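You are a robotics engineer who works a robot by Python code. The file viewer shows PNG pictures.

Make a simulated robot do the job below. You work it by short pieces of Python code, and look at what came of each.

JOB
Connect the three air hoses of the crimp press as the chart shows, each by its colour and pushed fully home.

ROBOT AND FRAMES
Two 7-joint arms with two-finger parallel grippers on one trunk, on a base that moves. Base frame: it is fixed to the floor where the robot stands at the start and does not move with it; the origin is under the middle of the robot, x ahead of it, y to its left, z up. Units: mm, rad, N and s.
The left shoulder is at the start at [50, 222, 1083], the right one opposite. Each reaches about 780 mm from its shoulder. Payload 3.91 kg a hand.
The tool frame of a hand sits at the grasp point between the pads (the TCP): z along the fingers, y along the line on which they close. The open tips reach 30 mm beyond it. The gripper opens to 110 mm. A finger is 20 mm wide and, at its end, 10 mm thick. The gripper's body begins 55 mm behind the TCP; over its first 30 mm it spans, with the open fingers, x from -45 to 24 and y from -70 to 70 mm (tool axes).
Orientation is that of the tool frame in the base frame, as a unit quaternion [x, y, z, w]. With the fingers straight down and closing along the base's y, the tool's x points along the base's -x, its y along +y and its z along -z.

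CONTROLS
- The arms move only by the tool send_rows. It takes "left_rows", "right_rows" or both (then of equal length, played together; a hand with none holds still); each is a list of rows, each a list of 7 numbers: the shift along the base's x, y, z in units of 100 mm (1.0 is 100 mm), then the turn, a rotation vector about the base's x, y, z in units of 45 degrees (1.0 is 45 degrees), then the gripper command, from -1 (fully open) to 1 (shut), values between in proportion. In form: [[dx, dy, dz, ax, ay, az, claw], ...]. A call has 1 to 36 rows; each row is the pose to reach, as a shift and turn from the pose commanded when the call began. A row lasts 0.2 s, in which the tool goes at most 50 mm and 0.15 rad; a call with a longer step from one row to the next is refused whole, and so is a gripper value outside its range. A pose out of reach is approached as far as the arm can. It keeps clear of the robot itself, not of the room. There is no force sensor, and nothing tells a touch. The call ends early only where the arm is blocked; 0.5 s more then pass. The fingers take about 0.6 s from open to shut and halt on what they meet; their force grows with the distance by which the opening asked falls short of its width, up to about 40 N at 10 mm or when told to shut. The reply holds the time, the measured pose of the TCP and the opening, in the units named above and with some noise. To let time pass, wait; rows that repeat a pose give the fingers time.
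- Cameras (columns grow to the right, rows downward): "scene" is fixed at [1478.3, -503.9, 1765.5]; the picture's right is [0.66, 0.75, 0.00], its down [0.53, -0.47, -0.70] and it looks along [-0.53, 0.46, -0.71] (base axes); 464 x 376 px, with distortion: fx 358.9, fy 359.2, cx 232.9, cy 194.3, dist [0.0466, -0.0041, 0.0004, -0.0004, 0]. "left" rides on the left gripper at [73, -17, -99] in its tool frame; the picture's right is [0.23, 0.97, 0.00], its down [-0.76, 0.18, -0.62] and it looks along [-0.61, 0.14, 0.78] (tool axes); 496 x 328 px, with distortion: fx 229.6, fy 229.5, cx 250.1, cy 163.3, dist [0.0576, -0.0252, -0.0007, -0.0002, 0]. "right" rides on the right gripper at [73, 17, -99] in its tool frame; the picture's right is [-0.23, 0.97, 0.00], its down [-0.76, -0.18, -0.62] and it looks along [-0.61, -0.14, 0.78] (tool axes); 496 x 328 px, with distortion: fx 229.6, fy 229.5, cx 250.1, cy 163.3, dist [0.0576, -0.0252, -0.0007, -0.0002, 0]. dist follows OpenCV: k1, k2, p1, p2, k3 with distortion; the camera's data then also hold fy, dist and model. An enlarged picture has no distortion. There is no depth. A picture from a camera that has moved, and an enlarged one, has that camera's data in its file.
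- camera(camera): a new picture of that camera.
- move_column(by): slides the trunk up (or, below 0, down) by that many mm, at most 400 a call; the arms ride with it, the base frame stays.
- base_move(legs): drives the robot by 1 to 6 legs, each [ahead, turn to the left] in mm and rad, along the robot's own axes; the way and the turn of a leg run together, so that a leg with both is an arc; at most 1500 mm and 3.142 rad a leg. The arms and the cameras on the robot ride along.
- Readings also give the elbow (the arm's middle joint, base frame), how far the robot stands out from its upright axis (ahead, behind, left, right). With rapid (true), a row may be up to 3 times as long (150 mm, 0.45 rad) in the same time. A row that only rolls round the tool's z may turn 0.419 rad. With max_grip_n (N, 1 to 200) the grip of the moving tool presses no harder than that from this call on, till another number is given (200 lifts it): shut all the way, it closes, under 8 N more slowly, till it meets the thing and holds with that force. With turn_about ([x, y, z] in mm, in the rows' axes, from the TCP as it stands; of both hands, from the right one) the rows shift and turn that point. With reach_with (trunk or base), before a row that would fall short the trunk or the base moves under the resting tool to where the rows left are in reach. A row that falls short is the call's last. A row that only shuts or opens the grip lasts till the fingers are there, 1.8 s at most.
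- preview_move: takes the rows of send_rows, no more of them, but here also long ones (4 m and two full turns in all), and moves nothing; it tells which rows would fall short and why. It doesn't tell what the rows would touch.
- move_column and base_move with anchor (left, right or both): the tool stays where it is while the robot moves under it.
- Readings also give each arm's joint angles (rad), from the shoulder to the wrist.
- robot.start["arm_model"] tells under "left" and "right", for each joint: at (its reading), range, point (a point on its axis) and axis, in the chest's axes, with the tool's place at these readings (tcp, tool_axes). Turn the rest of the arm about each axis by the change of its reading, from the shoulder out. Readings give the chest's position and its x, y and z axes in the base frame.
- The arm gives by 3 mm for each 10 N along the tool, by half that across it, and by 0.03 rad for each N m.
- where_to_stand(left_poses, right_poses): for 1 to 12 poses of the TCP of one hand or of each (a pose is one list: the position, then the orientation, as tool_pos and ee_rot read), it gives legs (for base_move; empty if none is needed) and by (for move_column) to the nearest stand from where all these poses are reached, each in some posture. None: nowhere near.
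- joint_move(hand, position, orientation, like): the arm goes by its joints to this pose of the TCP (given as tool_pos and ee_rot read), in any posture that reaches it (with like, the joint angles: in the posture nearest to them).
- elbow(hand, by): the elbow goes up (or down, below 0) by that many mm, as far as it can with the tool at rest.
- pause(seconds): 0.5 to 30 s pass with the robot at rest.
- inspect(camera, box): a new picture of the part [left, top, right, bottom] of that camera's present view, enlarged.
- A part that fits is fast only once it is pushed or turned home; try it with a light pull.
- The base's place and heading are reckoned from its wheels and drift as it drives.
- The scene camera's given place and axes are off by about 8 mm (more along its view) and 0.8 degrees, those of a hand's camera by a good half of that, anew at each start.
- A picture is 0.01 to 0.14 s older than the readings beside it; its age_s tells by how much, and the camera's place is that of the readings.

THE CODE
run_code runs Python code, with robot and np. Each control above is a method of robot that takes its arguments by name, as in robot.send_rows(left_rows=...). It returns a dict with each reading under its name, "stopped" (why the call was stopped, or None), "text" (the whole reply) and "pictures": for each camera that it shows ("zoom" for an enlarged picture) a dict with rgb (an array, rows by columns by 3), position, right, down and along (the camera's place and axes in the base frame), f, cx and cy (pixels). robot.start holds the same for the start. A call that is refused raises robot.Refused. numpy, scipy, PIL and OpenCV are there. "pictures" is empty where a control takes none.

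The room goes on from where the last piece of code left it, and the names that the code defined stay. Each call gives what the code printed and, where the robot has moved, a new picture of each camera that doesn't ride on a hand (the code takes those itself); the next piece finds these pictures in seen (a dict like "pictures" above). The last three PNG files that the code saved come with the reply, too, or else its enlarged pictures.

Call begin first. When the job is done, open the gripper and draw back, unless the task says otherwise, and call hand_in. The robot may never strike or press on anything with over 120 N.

Request:
begin()

```text
The code runs in /workdir/runs/start0.
clock: 0.0
left_tool_pos: [258.9, 106.0, 1215.4]
left_ee_rot: [-0.001, 1.0, -0.001, 0.001]
left_width: 110.0
left_joint angles: [2.377, 0.555, -1.332, 1.773, -0.689, 1.979, -1.637]
left_elbow: [229.8, 364.6, 1277.1]
right_tool_pos: [308.9, -145.6, 1207.2]
right_ee_rot: [0.0, 1.0, 0.001, 0.0]
right_width: 110.1
right_joint angles: [2.36, 0.651, -1.449, 1.714, -0.798, 2.011, -1.854]
right_elbow: [224.1, -387.4, 1258.5]
trunk travel left (down, up): [-325.0, 157.0]
robot x, y, heading: [4.7, 2.2, 0.004]
stands out: [354.0, 293.0, 427.0, 451.0]
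chest position: [-0.4, 0.0, 1083.3]
chest axes: [[1.0, 0.0, 0.0], [0.0, 1.0, 0.0], [0.0, 0.0, 1.0]]
at 0 s; pictures: scene
```

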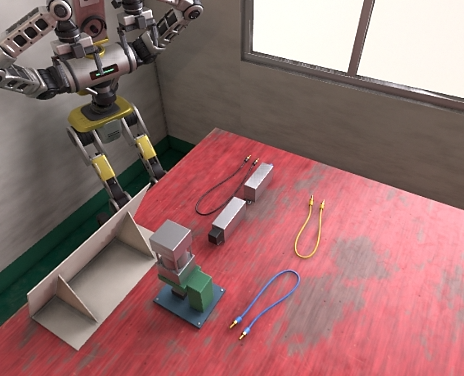

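```python
import numpy as np
from PIL import Image
print(robot.start.keys())
print({k:v for k,v in robot.start.items() if k not in('pictures','text')})
for c in ['left','right']:
    r=robot.camera(camera=c)
    p=r['pictures'][c]
    print({k:v for k,v in p.items() if k!='rgb'})
    Image.fromarray(p['rgb']).resize((992,656),Image.LANCZOS).save(f'{c}.png')
r=robot.inspect(camera='scene',box=[120,130,350,360])
p=r['pictures']['zoom']
print({k:v for k,v in p.items() if k!='rgb'},p['rgb'].shape)
Image.fromarray(p['rgb']).save('z.png')
```

```text
dict_keys(['stopped', 'text', 'clock', 'left_tool_pos', 'left_ee_rot', 'left_width', 'left_joint angles', 'left_elbow', 'right_tool_pos', 'right_ee_rot', 'right_width', 'right_joint angles', 'right_elbow', 'trunk travel left (down, up)', 'robot x, y, heading', 'stands out', 'chest position', 'chest axes', 'pictures', 'arm_model'])
{'stopped': None, 'clock': 0.0, 'left_tool_pos': [258.9, 106.0, 1215.4], 'left_ee_rot': [-0.001, 1.0, -0.001, 0.001], 'left_width': 110.0, 'left_joint angles': [2.377, 0.555, -1.332, 1.773, -0.689, 1.979, -1.637], 'left_elbow': [229.8, 364.6, 1277.1], 'right_tool_pos': [308.9, -145.6, 1207.2], 'right_ee_rot': [0.0, 1.0, 0.001, 0.0], 'right_width': 110.1, 'right_joint angles': [2.36, 0.651, -1.449, 1.714, -0.798, 2.011, -1.854], 'right_elbow': [224.1, -387.4, 1258.5], 'trunk travel left (down, up)': [-325.0, 157.0], 'robot x, y, heading': [4.7, 2.2, 0.004], 'stands out': [354.0, 293.0, 427.0, 451.0], 'chest position': [-0.4, 0.0, 1083.3], 'chest axes': [[1.0, 0.0, 0.0], [0.0, 1.0, 0.0], [0.0, 0.0, 1.0]], 'arm_model': {'left': {'at': [2.37801, 0.55589, -1.33238, 1.77378, -0.68888, 1.97938, -1.63712], 'range': [[-1.15192, 2.96706], [-0.40143, 2.56563], [-2.56563, 2.56563], [0.03491, 2.51327], [-2.86234, 2.86234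], [-2.00713, 2.00713], [-3.00197, 3.00197]], 'point': [[50.0, 157.8, 0.0], [50.0, 222.2, 0.0], [102.4, 269.3, 54.8], [228.5, 362.8, 193.3], [246.4, 285.4, 244.2], [258.5, 106.3, 322.4], [258.6, 106.2, 267.4]], 'axis': [[0.0, -1.0, 0.0], [-0.7223, 0.0, 0.6916], [-0.5875, -0.5276, -0.6136], [0.7881, -0.2006, -0.582], [-0.0617, 0.9149, -0.399], [0.9977, 0.0678, 0.0012], [-0.0013, 0.0018, 1.0]], 'slides': [False, False, False, False, False, False, False], 'tcp': [258.8, 105.9, 132.4], 'tool_axes': [[-1.0, -0.0015, -0.0013], [-0.0015, 1.0, -0.0018], [0.0013, -0.0018, -1.0]]}, 'right': {'at': [2.36003, 0.65083, -1.4481, 1.71391, -0.79674, 2.00992, -1.85302], 'range': [[-1.15192, 2.96706], [-0.40143, 2.56563], [-2.56563, 2.56563], [0.03491, 2.51327], [-2.86234, 2.86234], [-2.00713, 2.00713], [-3.00197, 3.00197]], 'point': [[50.0, -157.8, 0.0], [50.0, -222.2, 0.0], [100.0, -276.3, 50.4], [223.5, -386.8, 178.3], [258.9, -316.5, 230.3], [308.5, -146.5, 314.0], [308.5, -146.4, 259.0]], 'axis': [[0.0, -1.0, 0.0], [0.7098, 0.0, -0.7044], [0.5604, -0.6059, 0.5647], [-0.7567, -0.0974, 0.6464], [0.2533, 0.8679, 0.4273], [-0.9599, 0.2802, -0.0001], [0.0008, 0.0022, -1.0]], 'slides': [False, False, False, False, False, False, False], 'tcp': [308.6, -146.1, 124.0], 'tool_axes': [[-1.0, 0.0017, -0.0008], [0.0017, 1.0, 0.0022], [0.0008, 0.0022, -1.0]]}}}
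{'position': array([ 185.4,   88.7, 1313.9]), 'right': array([-2.281e-01,  9.736e-01, -2.000e-04]), 'down': array([0.76  , 0.1782, 0.625 ]), 'along': array([ 0.6085,  0.1424, -0.7806]), 'f': 229.6, 'cx': 250.1, 'cy': 163.3, 'fy': 229.5, 'dist': array([ 0.0576, -0.0252, -0.0007, -0.0002,  0.    ]), 'model': 'radial', 'age_s': 0.1}
{'position': array([ 233.1, -131.6, 1303.1]), 'right': array([0.2288, 0.9735, 0.0028]), 'down': array([ 0.7606, -0.1805,  0.6236]), 'along': array([ 0.6075, -0.1406, -0.7818]), 'f': 229.6, 'cx': 250.1, 'cy': 163.3, 'fy': 229.5, 'dist': array([ 0.0576, -0.0252, -0.0007, -0.0002,  0.    ]), 'model': 'radial', 'age_s': 0.086}
{'position': array([1478.3, -503.9, 1765.5]), 'right': array([0.6597, 0.7515, 0.    ]), 'down': array([ 0.5332, -0.4681, -0.7046]), 'along': array([-0.5295,  0.4649, -0.7096]), 'f': 598.1, 'cx': 228.4, 'cy': 106.9, 'age_s': 0.094} (380, 464, 3)
at 0 s; pictures: left.png, right.png, z.png
```

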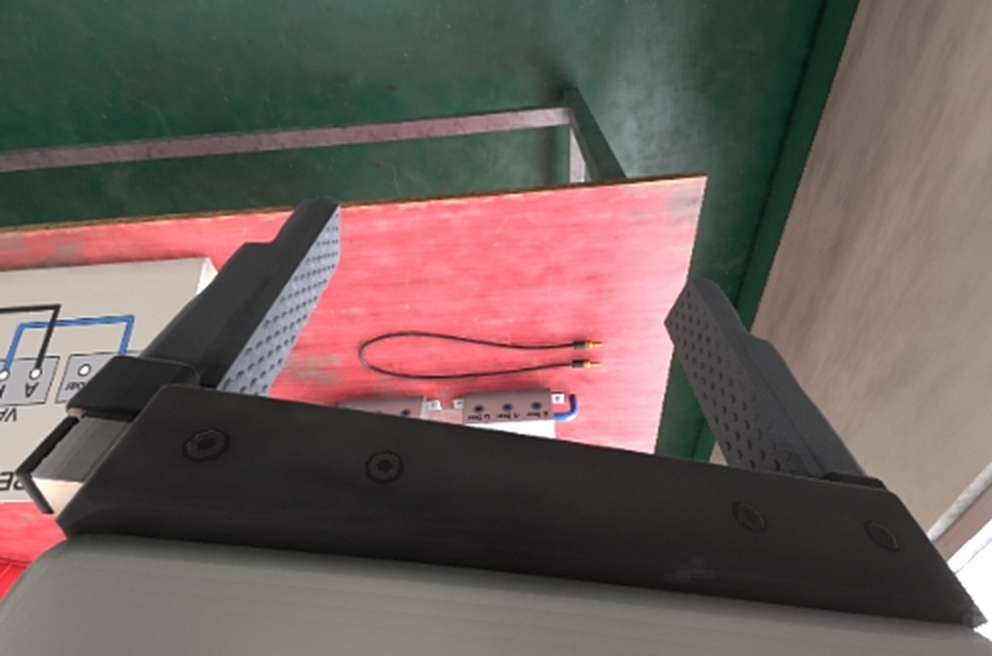

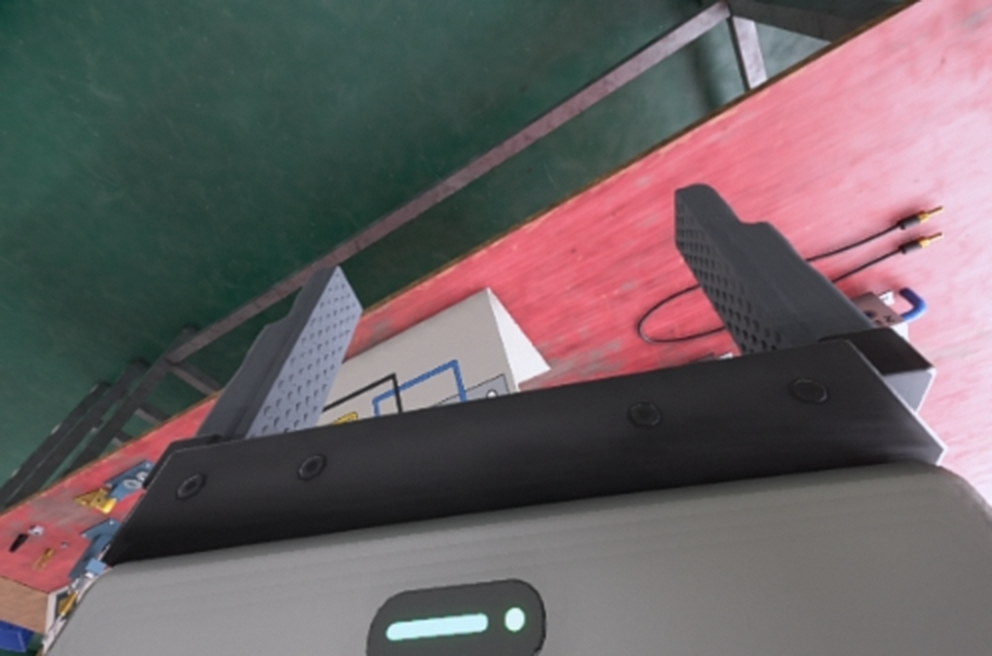

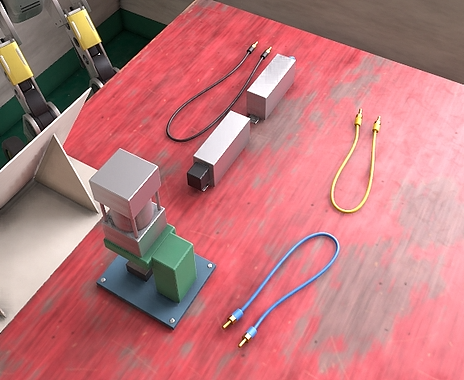

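```python
import cv2
from scipy.spatial.transform import Rotation as Rot
np.set_printoptions(precision=3,suppress=True)
def Kof(p): return np.array([[p['f'],0,p['cx']],[0,p.get('fy',p['f']),p['cy']],[0,0,1.]])
def Dof(p): return np.array(p['dist'],float) if p.get('dist') is not None else np.zeros(5)
def Rof(p): return np.array([p['right'],p['down'],p['along']],float).T
def ray(p,uv):
    n=cv2.undistortPoints(np.array([[uv]],float),Kof(p),Dof(p))[0,0]
    d=Rof(p)@np.array([n[0],n[1],1]); return np.array(p['position'],float),d/np.linalg.norm(d)
def proj(p,X):
    X=np.atleast_2d(X).astype(float)
    c=(X-p['position'])@np.linalg.inv(Rof(p)).T
    return cv2.projectPoints(c,np.zeros(3),np.zeros(3),Kof(p),Dof(p))[0][:,0].squeeze()
def onz(p,uv,z):
    o,d=ray(p,uv); return o+d*(z-o[2])/d[2]
def tri(obs):
    A=np.zeros((3,3));b=np.zeros(3);rs=[ray(p,uv) for p,uv in obs]
    for o,d in rs:
        M=np.eye(3)-np.outer(d,d);A+=M;b+=M@o
    X=np.linalg.solve(A,b)
    return X,[round(float(np.linalg.norm(np.cross(X-o,d))),2) for o,d in rs]
S0=robot.start['pictures']['scene']
L0=robot.camera(camera='left')['pictures']['left'];R0=robot.camera(camera='right')['pictures']['right']
print(tri([(S0,(249,155)),(L0,(300,172.3)),(R0,(470,104))]))
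print(tri([(S0,(257,159)),(L0,(299,181.5)),(R0,(470,117))]))
print(tri([(S0,(216,128)),(L0,(353,88))]))
print(robot.start['text'])
```

```text
(array([604.3  , 347.803, 768.309]), [11.35, 4.7, 13.69])
(array([644.111, 359.685, 765.983]), [9.42, 4.6, 12.02])
(array([335.605, 385.551, 758.285]), [5.28, 5.28])
clock: 0.0
left_tool_pos: [258.9, 106.0, 1215.4]
left_ee_rot: [-0.001, 1.0, -0.001, 0.001]
left_width: 110.0
left_joint angles: [2.377, 0.555, -1.332, 1.773, -0.689, 1.979, -1.637]
left_elbow: [229.8, 364.6, 1277.1]
right_tool_pos: [308.9, -145.6, 1207.2]
right_ee_rot: [0.0, 1.0, 0.001, 0.0]
right_width: 110.1
right_joint angles: [2.36, 0.651, -1.449, 1.714, -0.798, 2.011, -1.854]
right_elbow: [224.1, -387.4, 1258.5]
trunk travel left (down, up): [-325.0, 157.0]
robot x, y, heading: [4.7, 2.2, 0.004]
stands out: [354.0, 293.0, 427.0, 451.0]
chest position: [-0.4, 0.0, 1083.3]
chest axes: [[1.0, 0.0, 0.0], [0.0, 1.0, 0.0], [0.0, 0.0, 1.0]]
at 0 s; pictures: none, as the robot has not moved
```

```python
for n,uv in dict(corner=(216,128),blk_loop=(196,210),y1=(311,196),y2=(323,200),yloop=(305,258),b1=(230,327),b2=(240,339),bloop=(295,272),pressA=(153,301),pressB=(198,329),pressC=(226,290),valve=(217,245),manif=(250,203),manif2=(273,178),standA=(30,317),standB=(78,350),standC=(158,262),standD=(128,232)).items():
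    print(n,onz(S0,uv,758))
def qR(q): return Rot.from_quat(q).as_matrix()
ST={}
def upd(r):
    for k,v in r.items():
        if k not in('text','pictures'): ST[k]=v
    return r
upd(robot.start)
for c,b in [('a',[190,140,290,250]),('b',[140,205,240,335])]:
    p=robot.inspect(camera='scene',box=b)['pictures']['zoom']
    Image.fromarray(p['rgb']).resize((928,760),Image.LANCZOS).save(c+'.png')
```

```text
corner [333.45  392.569 758.   ]
blk_loop [697.213  -4.146 758.   ]
y1 [936.034 380.652 758.   ]
y2 [980.8  398.67 758.  ]
yloop [1112.133  139.488  758.   ]
b1 [1125.449 -205.121  758.   ]
b2 [1169.943 -206.504  758.   ]
bloop [1126.475   73.394  758.   ]
pressA [ 909.42  -327.492  758.   ]
pressB [1069.184 -277.782  758.   ]
pressC [1028.203 -137.305  758.   ]
valve [876.091 -48.478 758.   ]
manif [805.64  174.595 758.   ]
manif2 [764.626 343.647 758.   ]
standA [ 714.715 -619.45   758.   ]
standB [ 897.447 -557.144  758.   ]
standC [ 800.298 -239.603  758.   ]
standD [ 621.916 -249.918  758.   ]
at 0 s; pictures: a.png, b.png
```

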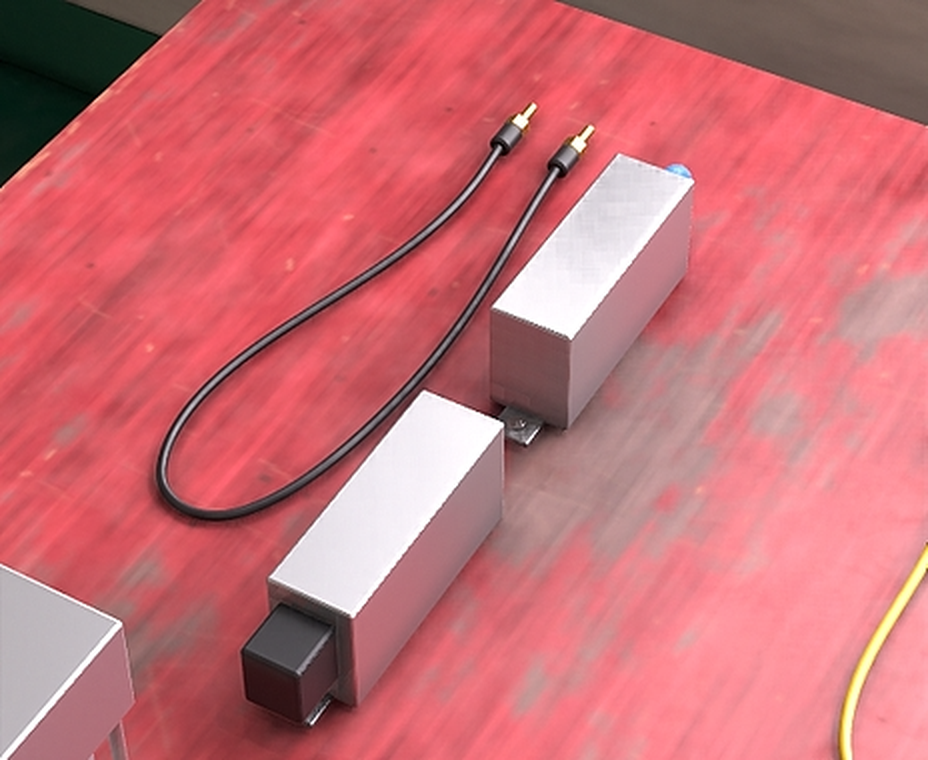

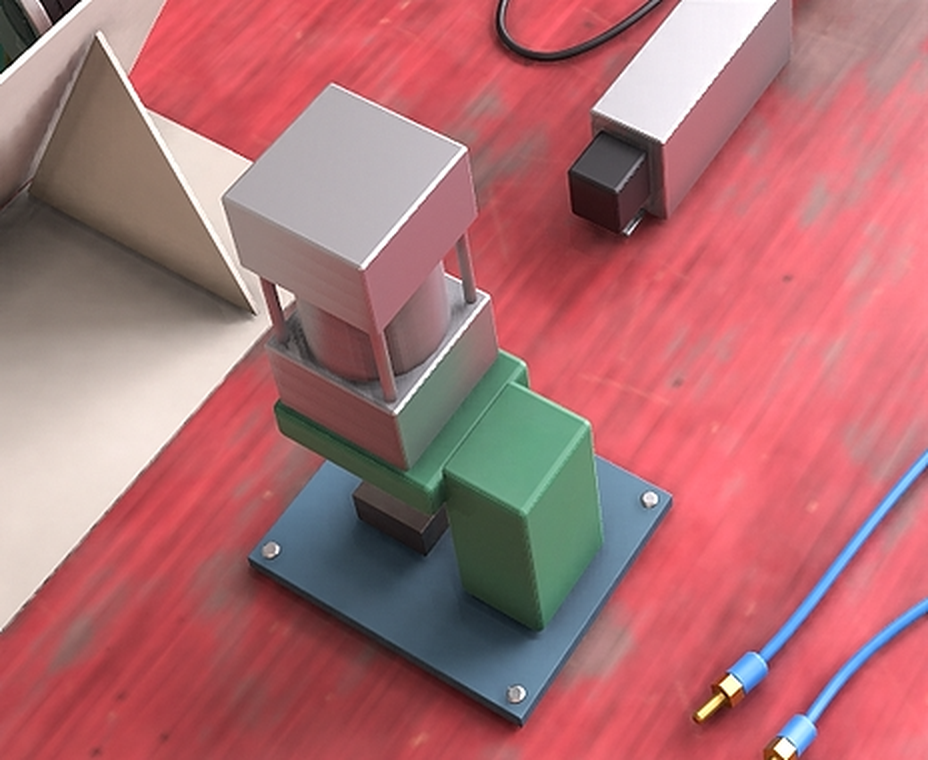

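```python
RD=np.diag([-1.,1,-1])
def ORI(yaw,pitch=0,roll=0):
    return (Rot.from_euler('z',yaw,degrees=True)*Rot.from_euler('y',-pitch,degrees=True)).as_matrix()@RD@Rot.from_euler('z',roll,degrees=True).as_matrix()
GR={'left':-1.,'right':-1.}
CMD={}
def meas(h): return np.array(ST[h+'_tool_pos'],float),qR(ST[h+'_ee_rot'])
def sync(*hs):
    for h in hs or ('left','right'): CMD[h]=meas(h)
sync()
def mkrows(h,P,R,g=None,step=35,astep=0.12,n=None):
    p0,R0_=CMD[h]
    P=p0 if P is None else np.array(P,float); R=R0_ if R is None else R
    rv=Rot.from_matrix(R@R0_.T).as_rotvec(); d=P-p0
    if n is None: n=max(1,int(np.ceil(max(np.linalg.norm(d)/step,np.linalg.norm(rv)/astep))))
    g=GR[h] if g is None else g
    return [list(d*k/n/100)+list(rv*k/n/(np.pi/4))+[g] for k in range(1,n+1)],P,R
def show(r,hs=('left','right')):
    if r.get('stopped'): print('STOPPED',r['stopped'])
    for h in hs:
        p,R=meas(h); e=Rot.from_matrix(R@CMD[h][1].T).as_rotvec()
        print(h,'pos',p,'err',p-CMD[h][0],'roterr',e,'w',ST[h+'_width'],'q',np.round(ST[h+'_joint angles'],2),'elb',ST[h+'_elbow'])
def go(h,P=None,R=None,g=None,step=35,astep=0.12,hold=0,quiet=False,**kw):
    rows,P,R=mkrows(h,P,R,g,step,astep)
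    if len(rows)+hold>36:
        p0,R0_=CMD[h]; rv=Rot.from_matrix(R@R0_.T).as_rotvec()
        r=go(h,(p0+P)/2,Rot.from_rotvec(rv/2).as_matrix()@R0_,g,step,astep,0,True,**kw)
        if r.get('stopped'): return r
        return go(h,P,R,g,step,astep,hold,quiet,**kw)
    rows+= [rows[-1]]*hold
    r=upd(robot.send_rows(**{h+'_rows':[[float(x) for x in w] for w in rows]},**kw))
    CMD[h]=(P,R)
    if g is not None: GR[h]=g
    if not quiet or r.get('stopped'): show(r,(h,))
    if r.get('stopped'): print(r['text']); sync(h)
    return r
def prev(h,P,R):
    rows,_,_=mkrows(h,P,R,step=100,astep=0.3)
    r=robot.preview_move(**{h+'_rows':[[float(x) for x in w] for w in rows]}); return r['text']
def cam(c): return robot.camera(camera=c)['pictures'][c]
def zoom(c,box): return robot.inspect(camera=c,box=[int(b) for b in box])['pictures']['zoom']
def save(p,name,s=2,flip=False):
    im=Image.fromarray(p['rgb']); im=im.resize((int(im.width*s),int(im.height*s)),Image.LANCZOS)
    if flip: im=im.rotate(180)
    im.save(name+'.png')
print(prev('right',[380,-260,1150],ORI(-20,40)))
print(prev('left',[400,120,1100],ORI(0,40)))
```

```text
every row is in reach
every row is in reach
at 0 s; pictures: scene
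```

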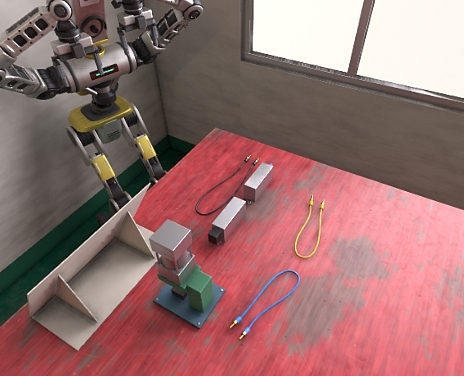

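```python
go('right',[400,-330,1130],ORI(-5,40))
go('left',[450,100,1080],ORI(0,45))
L1=cam('left');R1=cam('right');save(L1,'l',2,True);save(R1,'r',2,True)
```

```text
right pos [ 398.5 -328.9 1129.9] err [-1.5  1.1 -0.1] roterr [ 0.001  0.001 -0.002] w 110.1 q [ 2.4   1.36 -1.71  2.15 -1.59  1.59 -2.28] elb [107.1, -507.4, 1140.7]
left pos [ 447.9   99.8 1080.6] err [-2.1 -0.2  0.6] roterr [-0.003 -0.     0.001] w 110.0 q [ 2.21  0.63 -1.76  2.13 -1.82  1.4  -1.61] elb [254.9, 385.4, 1228.1]
at 4 s; pictures: scene, l.png, r.png
```

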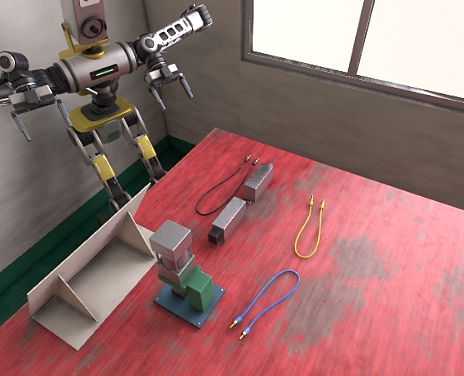

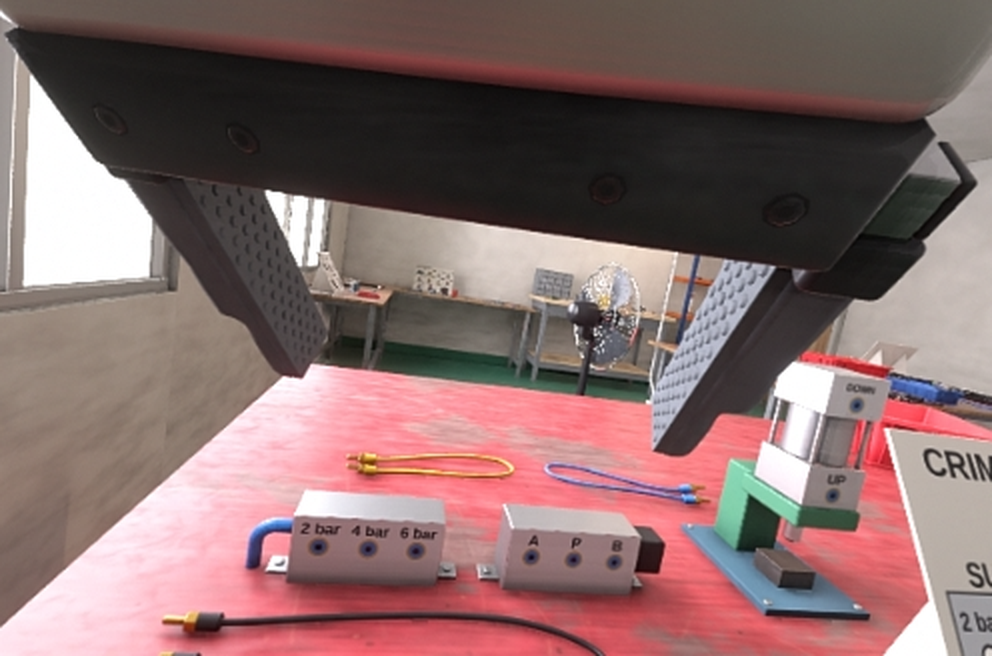

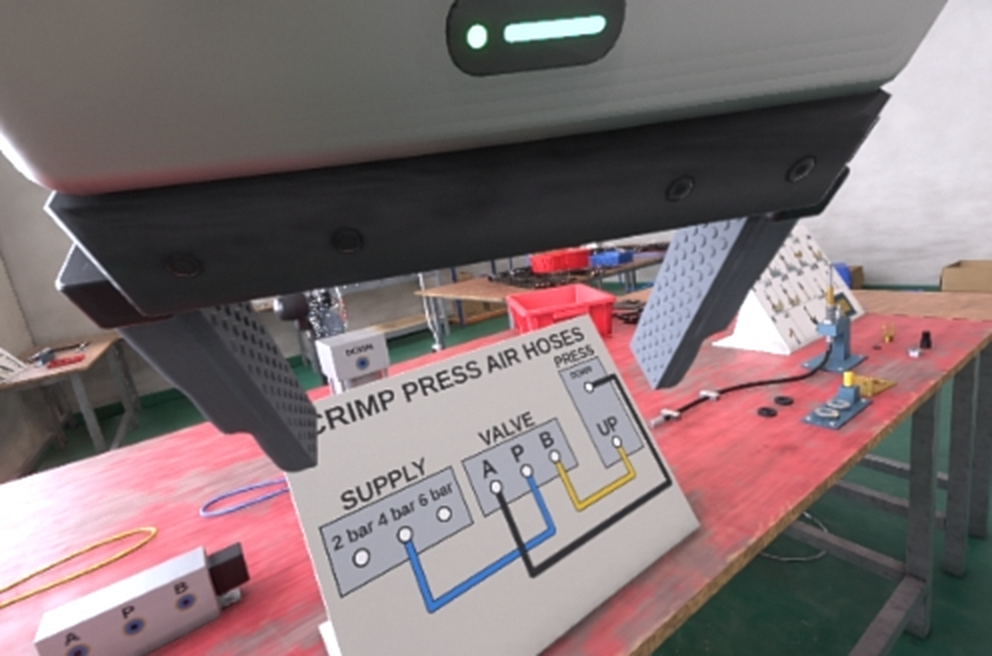

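```python
Zc=zoom('right',[140,0,350,175]);save(Zc,'a',2,True)
Z1=zoom('left',[255,20,385,100]);save(Z1,'b',2,True)
Z2=zoom('left',[40,10,260,160]);save(Z2,'c',2,True)
```

```text
at 4 s; pictures: a.png, b.png, c.png
```

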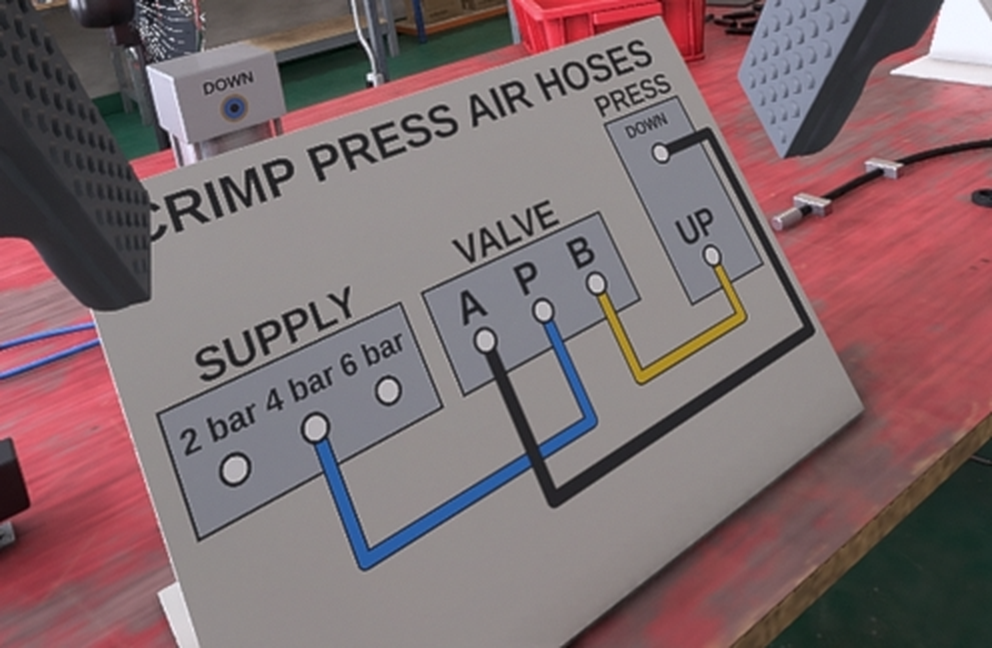

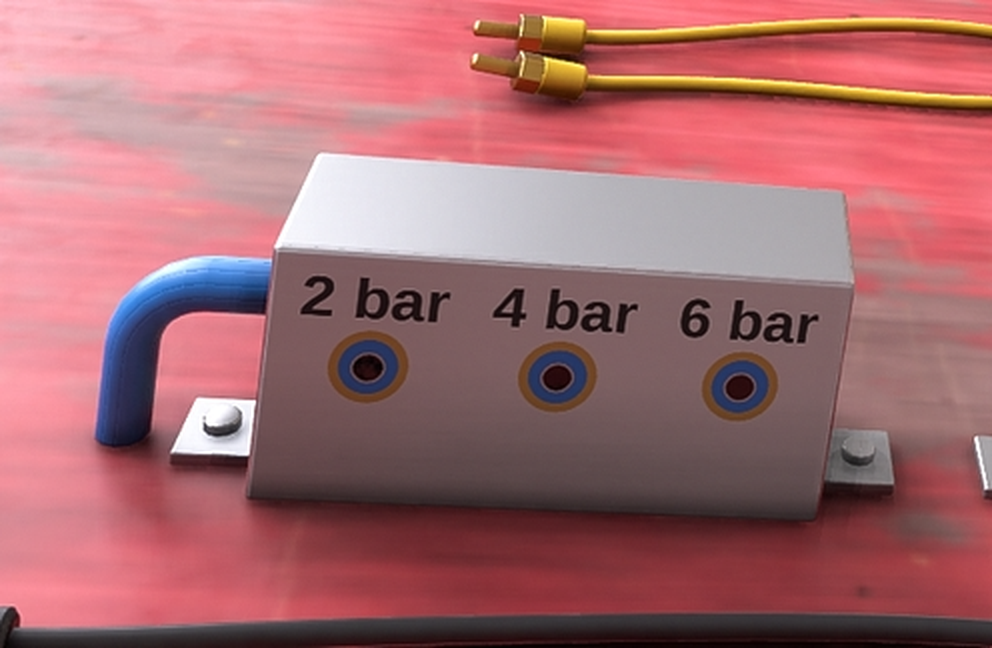

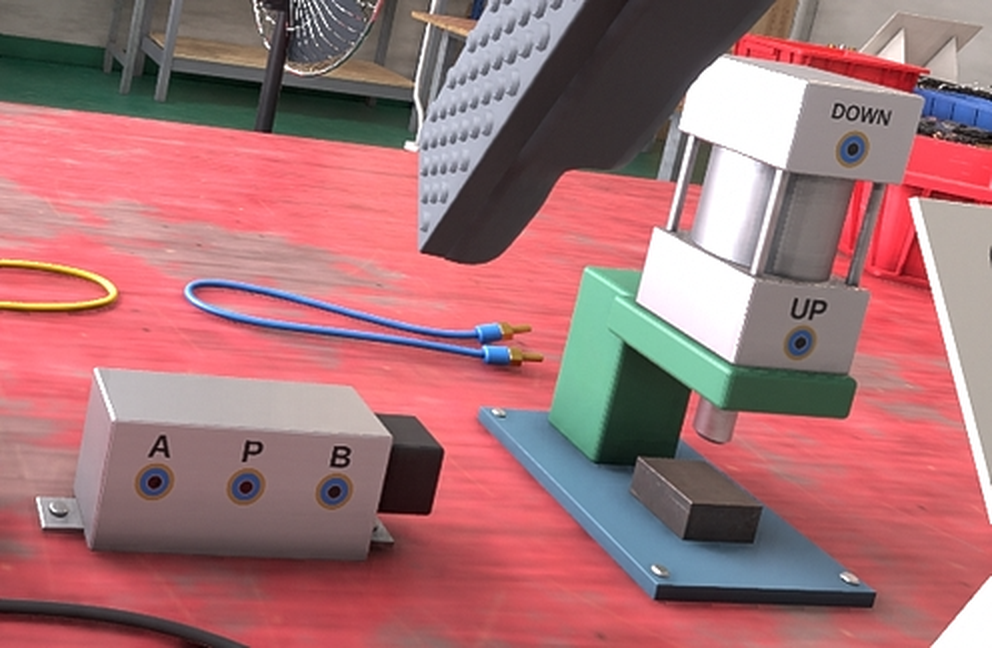

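```python
print(prev('right',[380,-200,1100],ORI(0,-25)))
go('right',[380,-200,1130],ORI(0,-15))
R2=cam('right');save(R2,'r',2,True)
go('left',[400,200,1130],ORI(10,20))
L2=cam('left');save(L2,'l',2,True)
p=zoom('scene',[40,80,220,260]);save(p,'a',2)
print(ST['stands out'])
```

```text
every row is in reach
right pos [ 379.8 -202.  1129.2] err [-0.2 -2.  -0.8] roterr [-0.     0.003 -0.002] w 110.1 q [ 2.34  0.69 -1.9   1.57 -0.79  1.94 -2.25] elb [227.1, -399.2, 1247.1]
left pos [ 399.5  200.4 1130.3] err [-0.5  0.4  0.3] roterr [ 0.     0.004 -0.004] w 110.0 q [ 2.3   0.85 -1.65  1.93 -1.28  1.73 -1.9 ] elb [207.0, 434.5, 1224.0]
[483.0, 293.0, 495.0, 469.0]
at 7 s; pictures: scene, r.png, l.png, a.png
```

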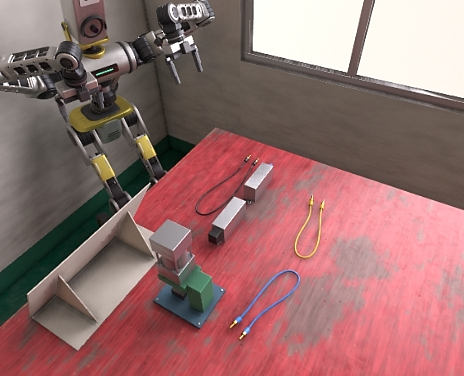

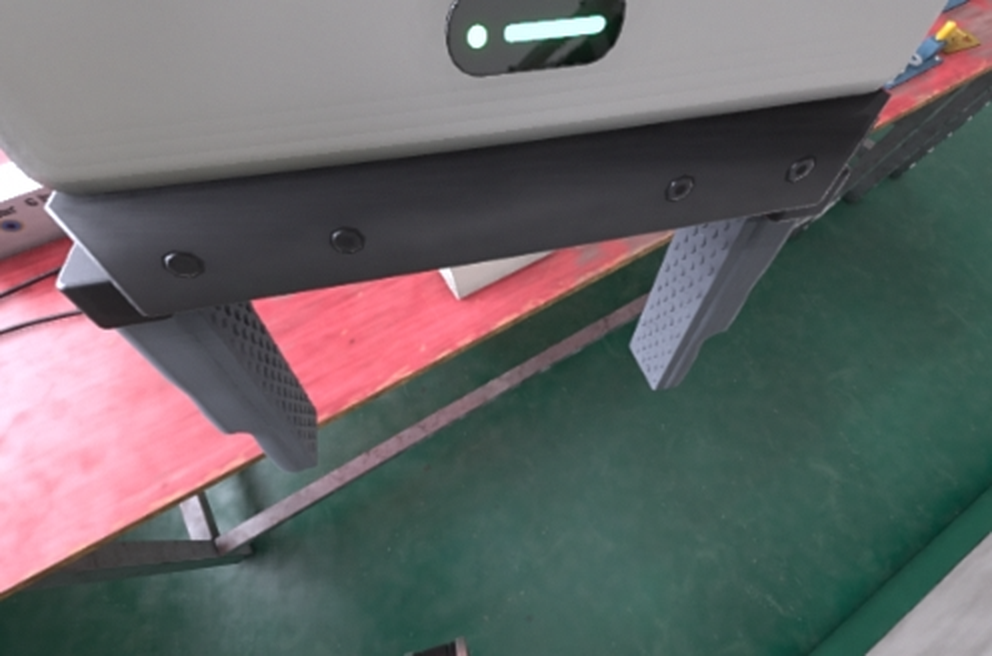

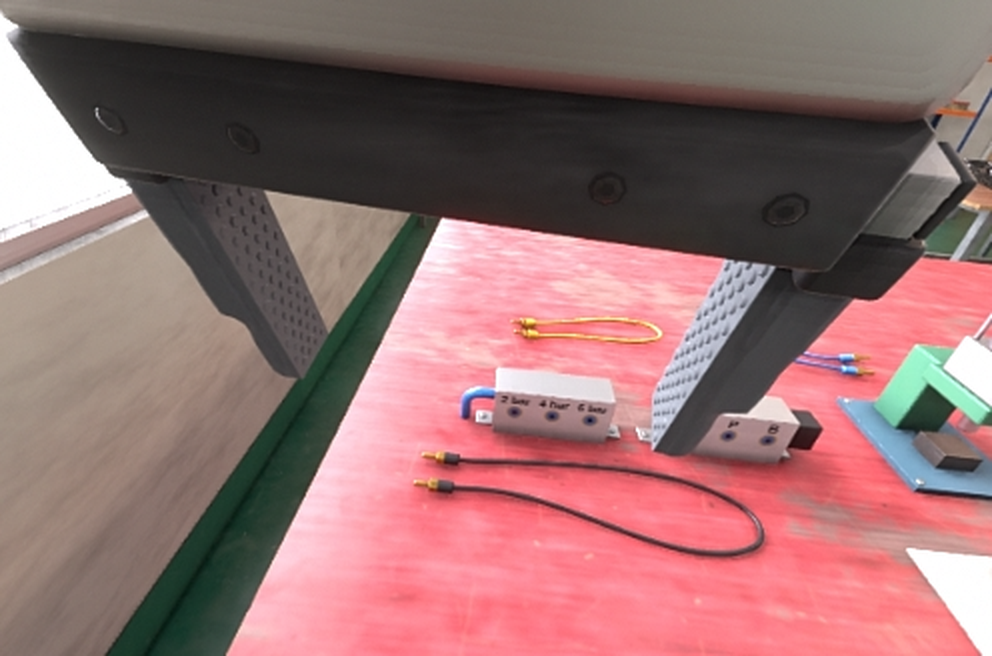

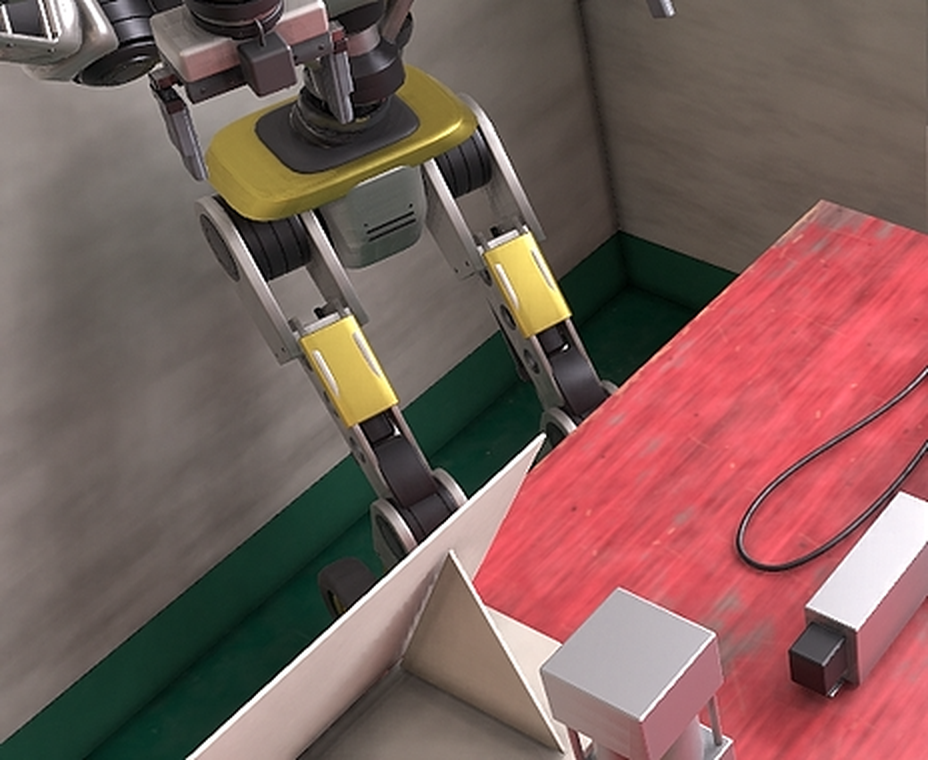

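```python
print(prev('right',[400,-200,1080],ORI(0,-45)))
go('right',[400,-200,1080],ORI(0,-45))
R3=cam('right');save(R3,'r',2,True)
go('right',[450,-60,950],ORI(0,-50))
R4=cam('right');save(R4,'a',2,True)
print(ST['chest position'],ST['stands out'])
```

```text
right hand would fall short: row 2 (row 2: joint 3, 6 at its end (1 is at the shoulder); short by 4.0 mm and 0.035 rad; the last pose is in reach with the trunk moved by 50.0 mm; with reach_with the robot looks for a place from which the rows are in reach)
right pos [ 397.3 -200.9 1083.1] err [-2.7 -0.9  3.1] roterr [-0.002 -0.044 -0.004] w 110.1 q [ 2.36  0.33 -2.55  1.26 -0.32  2.01 -2.68] elb [262.8, -305.4, 1273.9]
right pos [445.9 -61.1 955.2] err [-4.1 -1.1  5.2] roterr [-0.004 -0.041 -0.   ] w 110.1 q [ 1.82 -0.03 -2.3   0.74 -0.38  2.02 -2.52] elb [342.0, -202.1, 1141.2]
[-0.2, 0.4, 1083.5] [644.0, 293.0, 494.0, 293.0]
at 10 s; pictures: scene, r.png, a.png
```

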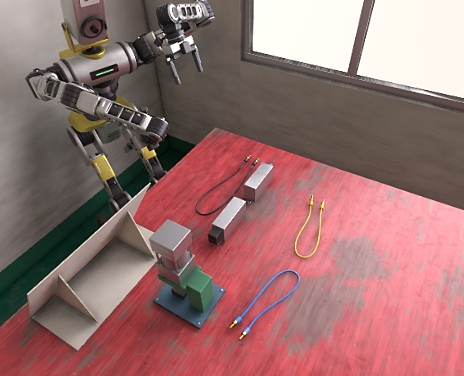

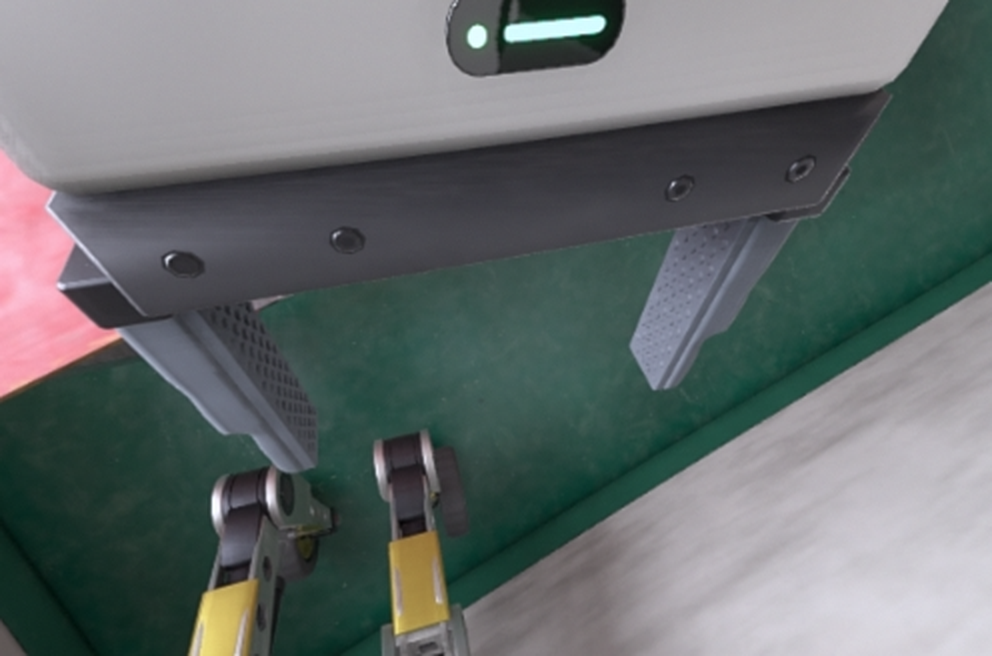

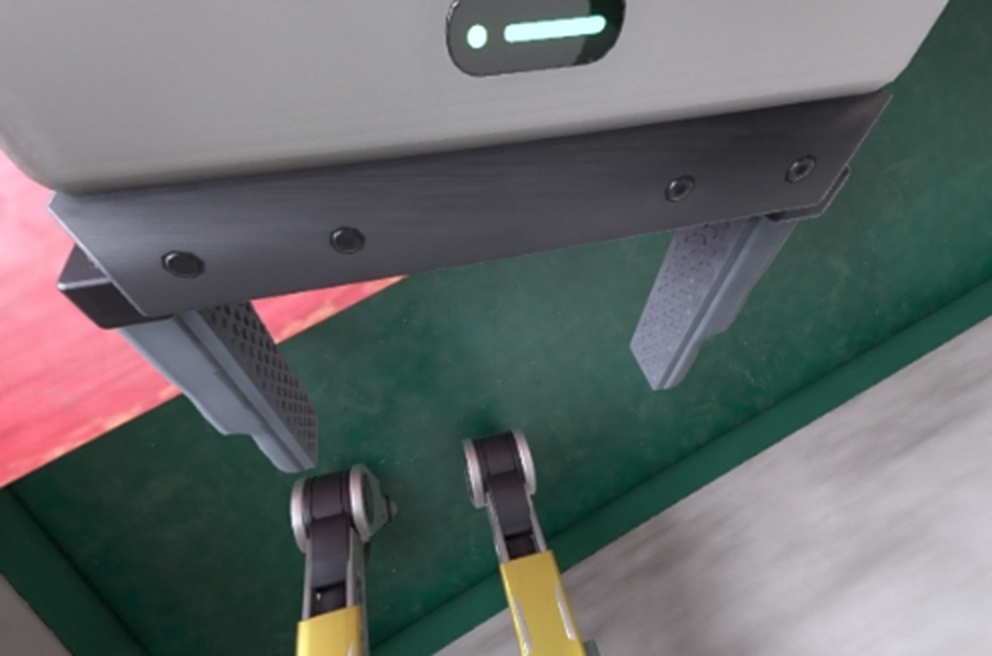

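```python
go('right',[380,-200,1130],ORI(0,10))
def F(p,X,Y,s=2):
    H,W=p['rgb'].shape[:2]
    return (p,(W-1-((X+.5)/s-.5),H-1-((Y+.5)/s-.5)))
def N(p,X,Y,s=2): return (p,((X+.5)/s-.5,(Y+.5)/s-.5))
print('knee R',tri([F(R3,402,436),F(R4,496,434)]))
print('knee L',tri([F(R3,245,473),F(R4,328,474)]))
print('bar/leg',tri([F(R2,218,546),N(L0,568,115),N(R0,724,10)]))
for n,a,b in [('2',(319,547),(514,412)),('4',(368,549),(552,416)),('6',(416,551),(590,421)),('P',(573,560),(728,436)),('B',(614,563),(768,440))]:
    print(n,tri([F(L1,*a),F(L2,*b)]))
print('DOWN',tri([F(L1,856,405),F(R1,363,363)]))
print('B',tri([F(L1,614,563),F(R1,184,602)]))
print('far corner',tri([F(L1,310,365),F(L2,441,217)]))
for uv in [(0,598),(260,457),(670,238)]: print('edge',onz(*F(R2,*uv),758))
for uv in [(0,485),(400,279)]: print('edge',onz(*F(R4,*uv),758))
for uv in [(0,228),(706,177),(655,452)]: print('edge',onz(*N(L0,*uv),758))
for uv in [(218,546),(645,300)]: print('bar',onz(*F(R2,*uv),200))
```

```text
right pos [ 377.7 -201.9 1133.9] err [-2.3 -1.9  3.9] roterr [ 0.002 -0.046  0.002] w 110.1 q [ 2.65  0.81 -2.06  1.91 -0.99  1.57 -2.19] elb [160.6, -428.2, 1270.4]
knee R (array([ 202.549, -120.827,  444.523]), [3.61, 3.61])
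knee L (array([201.829, 116.084, 451.853]), [5.08, 5.08])
bar/leg (array([432.616, 306.981, 130.696]), [7.54, 8.69, 6.95])
2 (array([731.735, 274.939, 799.747]), [1.32, 1.32])
4 (array([743.133, 228.63 , 802.698]), [0.94, 0.94])
6 (array([753.459, 182.546, 805.737]), [1.4, 1.4])
P (array([805.229,  23.236, 806.447]), [1.35, 1.35])
B (array([822.369, -22.177, 805.04 ]), [0.97, 0.97])
DOWN (array([ 922.654, -270.854, 1007.554]), [3.96, 3.96])
B (array([842.751, -27.799, 790.359]), [2.98, 2.98])
far corner (array([1531.846,  770.618,  736.521]), [20.08, 20.08])
edge [373.369 203.475 758.   ]
edge [444.942  -7.39  758.   ]
edge [ 614.523 -516.993  758.   ]
edge [375.581 217.329 758.   ]
edge [458.925 -36.654 758.   ]
edge [ 607.259 -473.959  758.   ]
edge [334.511 379.624 758.   ]
edge [855.274 556.135 758.   ]
bar [419.407 277.04  200.   ]
bar [ 768.19  -761.586  200.   ]
at 13 s; pictures: scene
```

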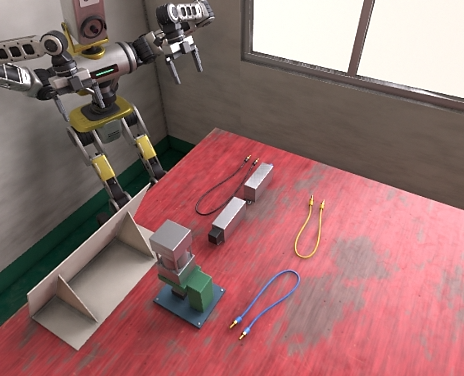

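```python
sync()
TH=np.radians(18.3)
def T(P):
    P=np.asarray(P,float); c,s=np.cos(TH),np.sin(TH); return np.array([c*P[0]+s*P[1],-s*P[0]+c*P[1],P[2]])
def B(P):
    P=np.asarray(P,float); c,s=np.cos(TH),np.sin(TH); return np.array([c*P[0]-s*P[1],s*P[0]+c*P[1],P[2]])
def tt(n,obs):
    X,e=tri(obs); print(n,T(X),e); return X
tt('chart TL',[F(L1,887,429),(S0,(151.5,183.5))])
tt('chart TR',[F(R1,587,314),(S0,(26,295))])
print('chart BL',T(onz(*F(R2,460,298),758)),T(onz(*N(R0,488,289),758)),T(onz(*N(L0,208,258),758)),'BR',T(onz(*F(R1,700,530),758)))
tt('y near',[F(L1,345,467),F(L2,512,333),(S0,(311,195))])
tt('y far',[F(L1,346,458),F(L2,513,321),(S0,(323.5,199.5))])
tt('y loop',[F(L1,514,467),F(L2,661,333),(S0,(302,258))])
tt('b near',[F(L1,709,500),F(L2,874,372),(S0,(230,327))])
tt('b far',[F(L1,704,488),F(L2,870,359),(S0,(239,339))])
tt('b loop',[F(L1,546,468),(S0,(293,270))])
tt('DOWN',[F(L1,856,405),F(R1,363,363)])
tt('B',[F(L1,614,563),F(R1,184,602)])
print(T(onz(*F(L1,833,495),905)))
```

```text
chart TL [ 636.844 -394.83  1025.317] [4.1, 4.1]
chart TR [ 630.612 -818.173 1022.875] [1.8, 1.8]
chart BL [ 477.914 -405.13   758.   ] [ 482.73  -403.314  758.   ] [ 491.964 -399.587  758.   ] BR [ 484.79 -827.9   758.  ]
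y near [1009.129   40.604  777.882] [4.25, 5.43, 9.04]
y far [1057.234   43.337  772.709] [4.73, 7.57, 11.91]
y loop [1087.297 -236.38   763.347] [4.91, 7.36, 10.17]
b near [1004.409 -558.551  774.677] [3.04, 4.25, 5.34]
b far [1043.436 -575.557  776.242] [3.51, 5.01, 5.34]
b loop [1084.255 -294.28   771.705] [4.66, 4.66]
DOWN [ 790.946 -546.862 1007.554] [3.96, 3.96]
B [ 791.401 -291.011  790.359] [2.98, 2.98]
[ 779.706 -533.825  905.   ]
at 13 s; pictures: none, as the robot has not moved
```

```python
from scipy.optimize import least_squares
def sym(p,a,b):
    f=lambda x:np.r_[proj(p,[x[0],x[1],x[2]])-N(p,*a)[1],proj(p,[x[0],-x[1],x[2]])-N(p,*b)[1]]
    s=least_squares(f,[50,150,700]);return s.x,s.fun
print('plate front',sym(p,(470,128),(262,217)))
print('hip outer',sym(p,(487,100),(205,200)))
print('thigh pad top',sym(p,(508,243),(330,328)))
print('thigh pad bot',sym(p,(548,325),(373,417)))
for uv in [(385,262),(390,175)]:
    o,d=ray(*N(p,*uv)); print(o+d*(0-o[1])/d[1])
q=lambda R:list(Rot.from_matrix(R).as_quat())
print(robot.where_to_stand(left_poses=[list(B([1008,15,788]))+q(ORI(108,15))])['text'])
print(robot.where_to_stand(left_poses=[list(B([1008,15,788]))+q(ORI(108,0))])['text'])
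print(robot.where_to_stand(right_poses=[list(B([1004,-530,788]))+q(ORI(-72,15))])['text'])
```

```text
plate front (array([ 29.929, 125.907, 820.518]), array([ 0.357,  0.873, -0.333, -0.814]))
hip outer (array([ -2.744, 166.578, 835.141]), array([-1.117, -2.802,  1.019,  2.555]))
thigh pad top (array([ 92.048, 113.328, 700.709]), array([ 0.393,  0.864, -0.369, -0.812]))
thigh pad bot (array([148.277, 115.896, 609.648]), array([ 0.622,  1.267, -0.585, -1.191]))
[ -6.224   0.    676.437]
[ 87.617   0.    844.405]
legs: None
by: None
legs: None
by: None
legs: None
by: None
at 13 s; pictures: scene
```

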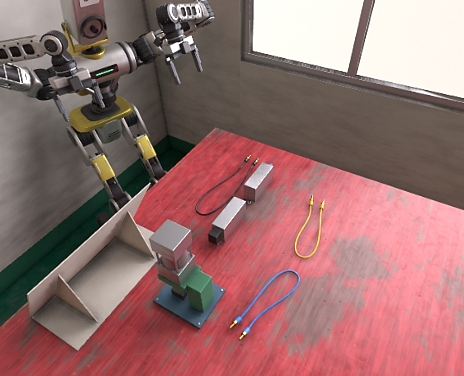

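```python
def wts(**kw):
    r=robot.where_to_stand(**kw); 
    legs=r.get('legs')
    if legs is None: return None
    x,y,th=ST['robot x, y, heading']
    for a,t in legs:
        if abs(t)<1e-6: x+=a*np.cos(th);y+=a*np.sin(th)
        else:
            x+=a/t*(np.sin(th+t)-np.sin(th)); y-=a/t*(np.cos(th+t)-np.cos(th)); th+=t
    return T([x,y,0])[:2],round(np.degrees(th-TH),1),r['by'],legs
for u in [700,760,820,880,940,980]:
    print(u,wts(left_poses=[list(B([u,15,788]))+q(ORI(108,15))]))
for u in [940,1000,1060,1100]:
    print(u,'p45',wts(left_poses=[list(B([u,-100,788]))+q(ORI(18,45))]))
    print(u,'p60',wts(left_poses=[list(B([u,-100,788]))+q(ORI(18,60))]))
```

```text
700 (array([147.754, -45.916]), np.float64(-33.1), 0.0, [[150.0, 0.0], [0.0, -0.262]])
760 (array([147.754, -45.916]), np.float64(-48.1), 0.0, [[150.0, 0.0], [0.0, -0.524]])
820 (array([ 172.516, -211.768]), np.float64(-48.0), 0.0, [[0.0, -0.588], [270.4, 0.0], [0.0, 0.065]])
880 (array([171.005,  25.442]), np.float64(-78.1), -100.0, [[0.0, 0.464], [167.7, 0.0], [0.0, -1.511]])
940 (array([171.005,  25.442]), np.float64(-78.1), -100.0, [[0.0, 0.464], [167.7, 0.0], [0.0, -1.511]])
980 None
940 p45 (array([ 172.516, -211.768]), np.float64(-48.0), 0.0, [[0.0, -0.588], [270.4, 0.0], [0.0, 0.065]])
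940 p60 (array([ 172.516, -211.768]), np.float64(-33.1), -100.0, [[0.0, -0.588], [270.4, 0.0], [0.0, 0.326]])
1000 p45 (array([171.005,  25.442]), np.float64(-78.1), -100.0, [[0.0, 0.464], [167.7, 0.0], [0.0, -1.511]])
1000 p60 (array([ 172.516, -211.768]), np.float64(-48.0), -200.0, [[0.0, -0.588], [270.4, 0.0], [0.0, 0.065]])
1060 p45 (array([171.005,  25.442]), np.float64(-78.1), -100.0, [[0.0, 0.464], [167.7, 0.0], [0.0, -1.511]])
1060 p60 (array([171.005,  25.442]), np.float64(-78.1), -200.0, [[0.0, 0.464], [167.7, 0.0], [0.0, -1.511]])
1100 p45 None
1100 p60 (array([171.005,  25.442]), np.float64(-78.1), -200.0, [[0.0, 0.464], [167.7, 0.0], [0.0, -1.511]])
at 13 s; pictures: scene
```

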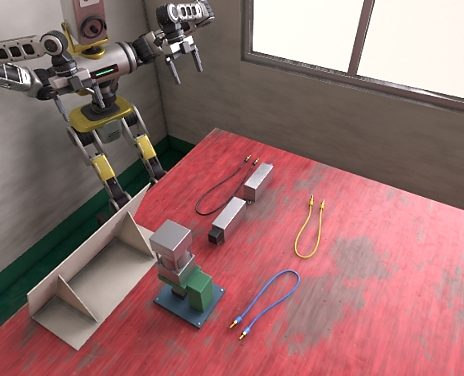

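```python
import time
for uv in [(450,588),(990,252)]: print('wall',T(onz(*F(R3,*uv),0)))
print('wall left',T(onz(*F(R4,10,490),0)),T(onz(*F(R4,160,650),0)))
for uv in [(420,455),(460,459),(414,483),(454,487),(550,505),(640,540),(720,554),(762,532),(720,492),(620,469)]: print('black',T(onz(*F(L2,*uv),763)))
for h in ['left','right']:
  for i in range(4):
    r=robot.camera(camera=h);pp=r['pictures'][h]
    if h+'_tool_pos' in r: upd(r)
    P,R=meas(h)
    print(h,P,R.T@(pp['position']-P),R.T@pp['along'],pp['position'],pp['along'])
print(r.keys())
```

```text
wall [-375.011  -14.963    0.   ]
wall [ -350.883 -1901.372     0.   ]
wall left [389.909 747.703   0.   ] [-82.649 719.633   0.   ]
black [727.21  142.132 763.   ]
black [727.35   93.233 763.   ]
black [685.888 140.693 763.   ]
black [686.033  94.943 763.   ]
black [675.984 -13.97  763.   ]
black [ 645.94  -106.771  763.   ]
black [ 641.074 -187.131  763.   ]
black [ 673.5   -243.376  763.   ]
black [ 721.402 -216.09   763.   ]
black [ 738.935 -102.569  763.   ]
left [ 399.4  199.5 1129.9] [ 73.754 -15.696 -97.883] [-0.607  0.142  0.782] [ 301.   166.2 1196.8] [ 0.8    0.285 -0.528]
left [ 399.4  199.5 1129.9] [ 73.754 -15.696 -97.883] [-0.607  0.142  0.782] [ 301.   166.2 1196.8] [ 0.8    0.285 -0.528]
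left [ 399.4  199.5 1129.9] [ 73.754 -15.696 -97.883] [-0.607  0.142  0.782] [ 301.   166.2 1196.8] [ 0.8    0.285 -0.528]
left [ 399.4  199.5 1129.9] [ 73.754 -15.696 -97.883] [-0.607  0.142  0.782] [ 301.   166.2 1196.8] [ 0.8    0.285 -0.528]
right [ 377.7 -201.9 1133.9] [ 76.221  17.651 -97.801] [-0.607 -0.144  0.781] [ 281.9 -184.6 1212.7] [ 0.764 -0.141 -0.63 ]
right [ 377.7 -201.9 1133.9] [ 76.221  17.651 -97.801] [-0.607 -0.144  0.781] [ 281.9 -184.6 1212.7] [ 0.764 -0.141 -0.63 ]
right [ 377.7 -201.9 1133.9] [ 76.221  17.651 -97.801] [-0.607 -0.144  0.781] [ 281.9 -184.6 1212.7] [ 0.764 -0.141 -0.63 ]
right [ 377.7 -201.9 1133.9] [ 76.221  17.651 -97.801] [-0.607 -0.144  0.781] [ 281.9 -184.6 1212.7] [ 0.764 -0.141 -0.63 ]
dict_keys(['stopped', 'text', 'taken', 'pictures'])
at 13 s; pictures: none, as the robot has not moved
```

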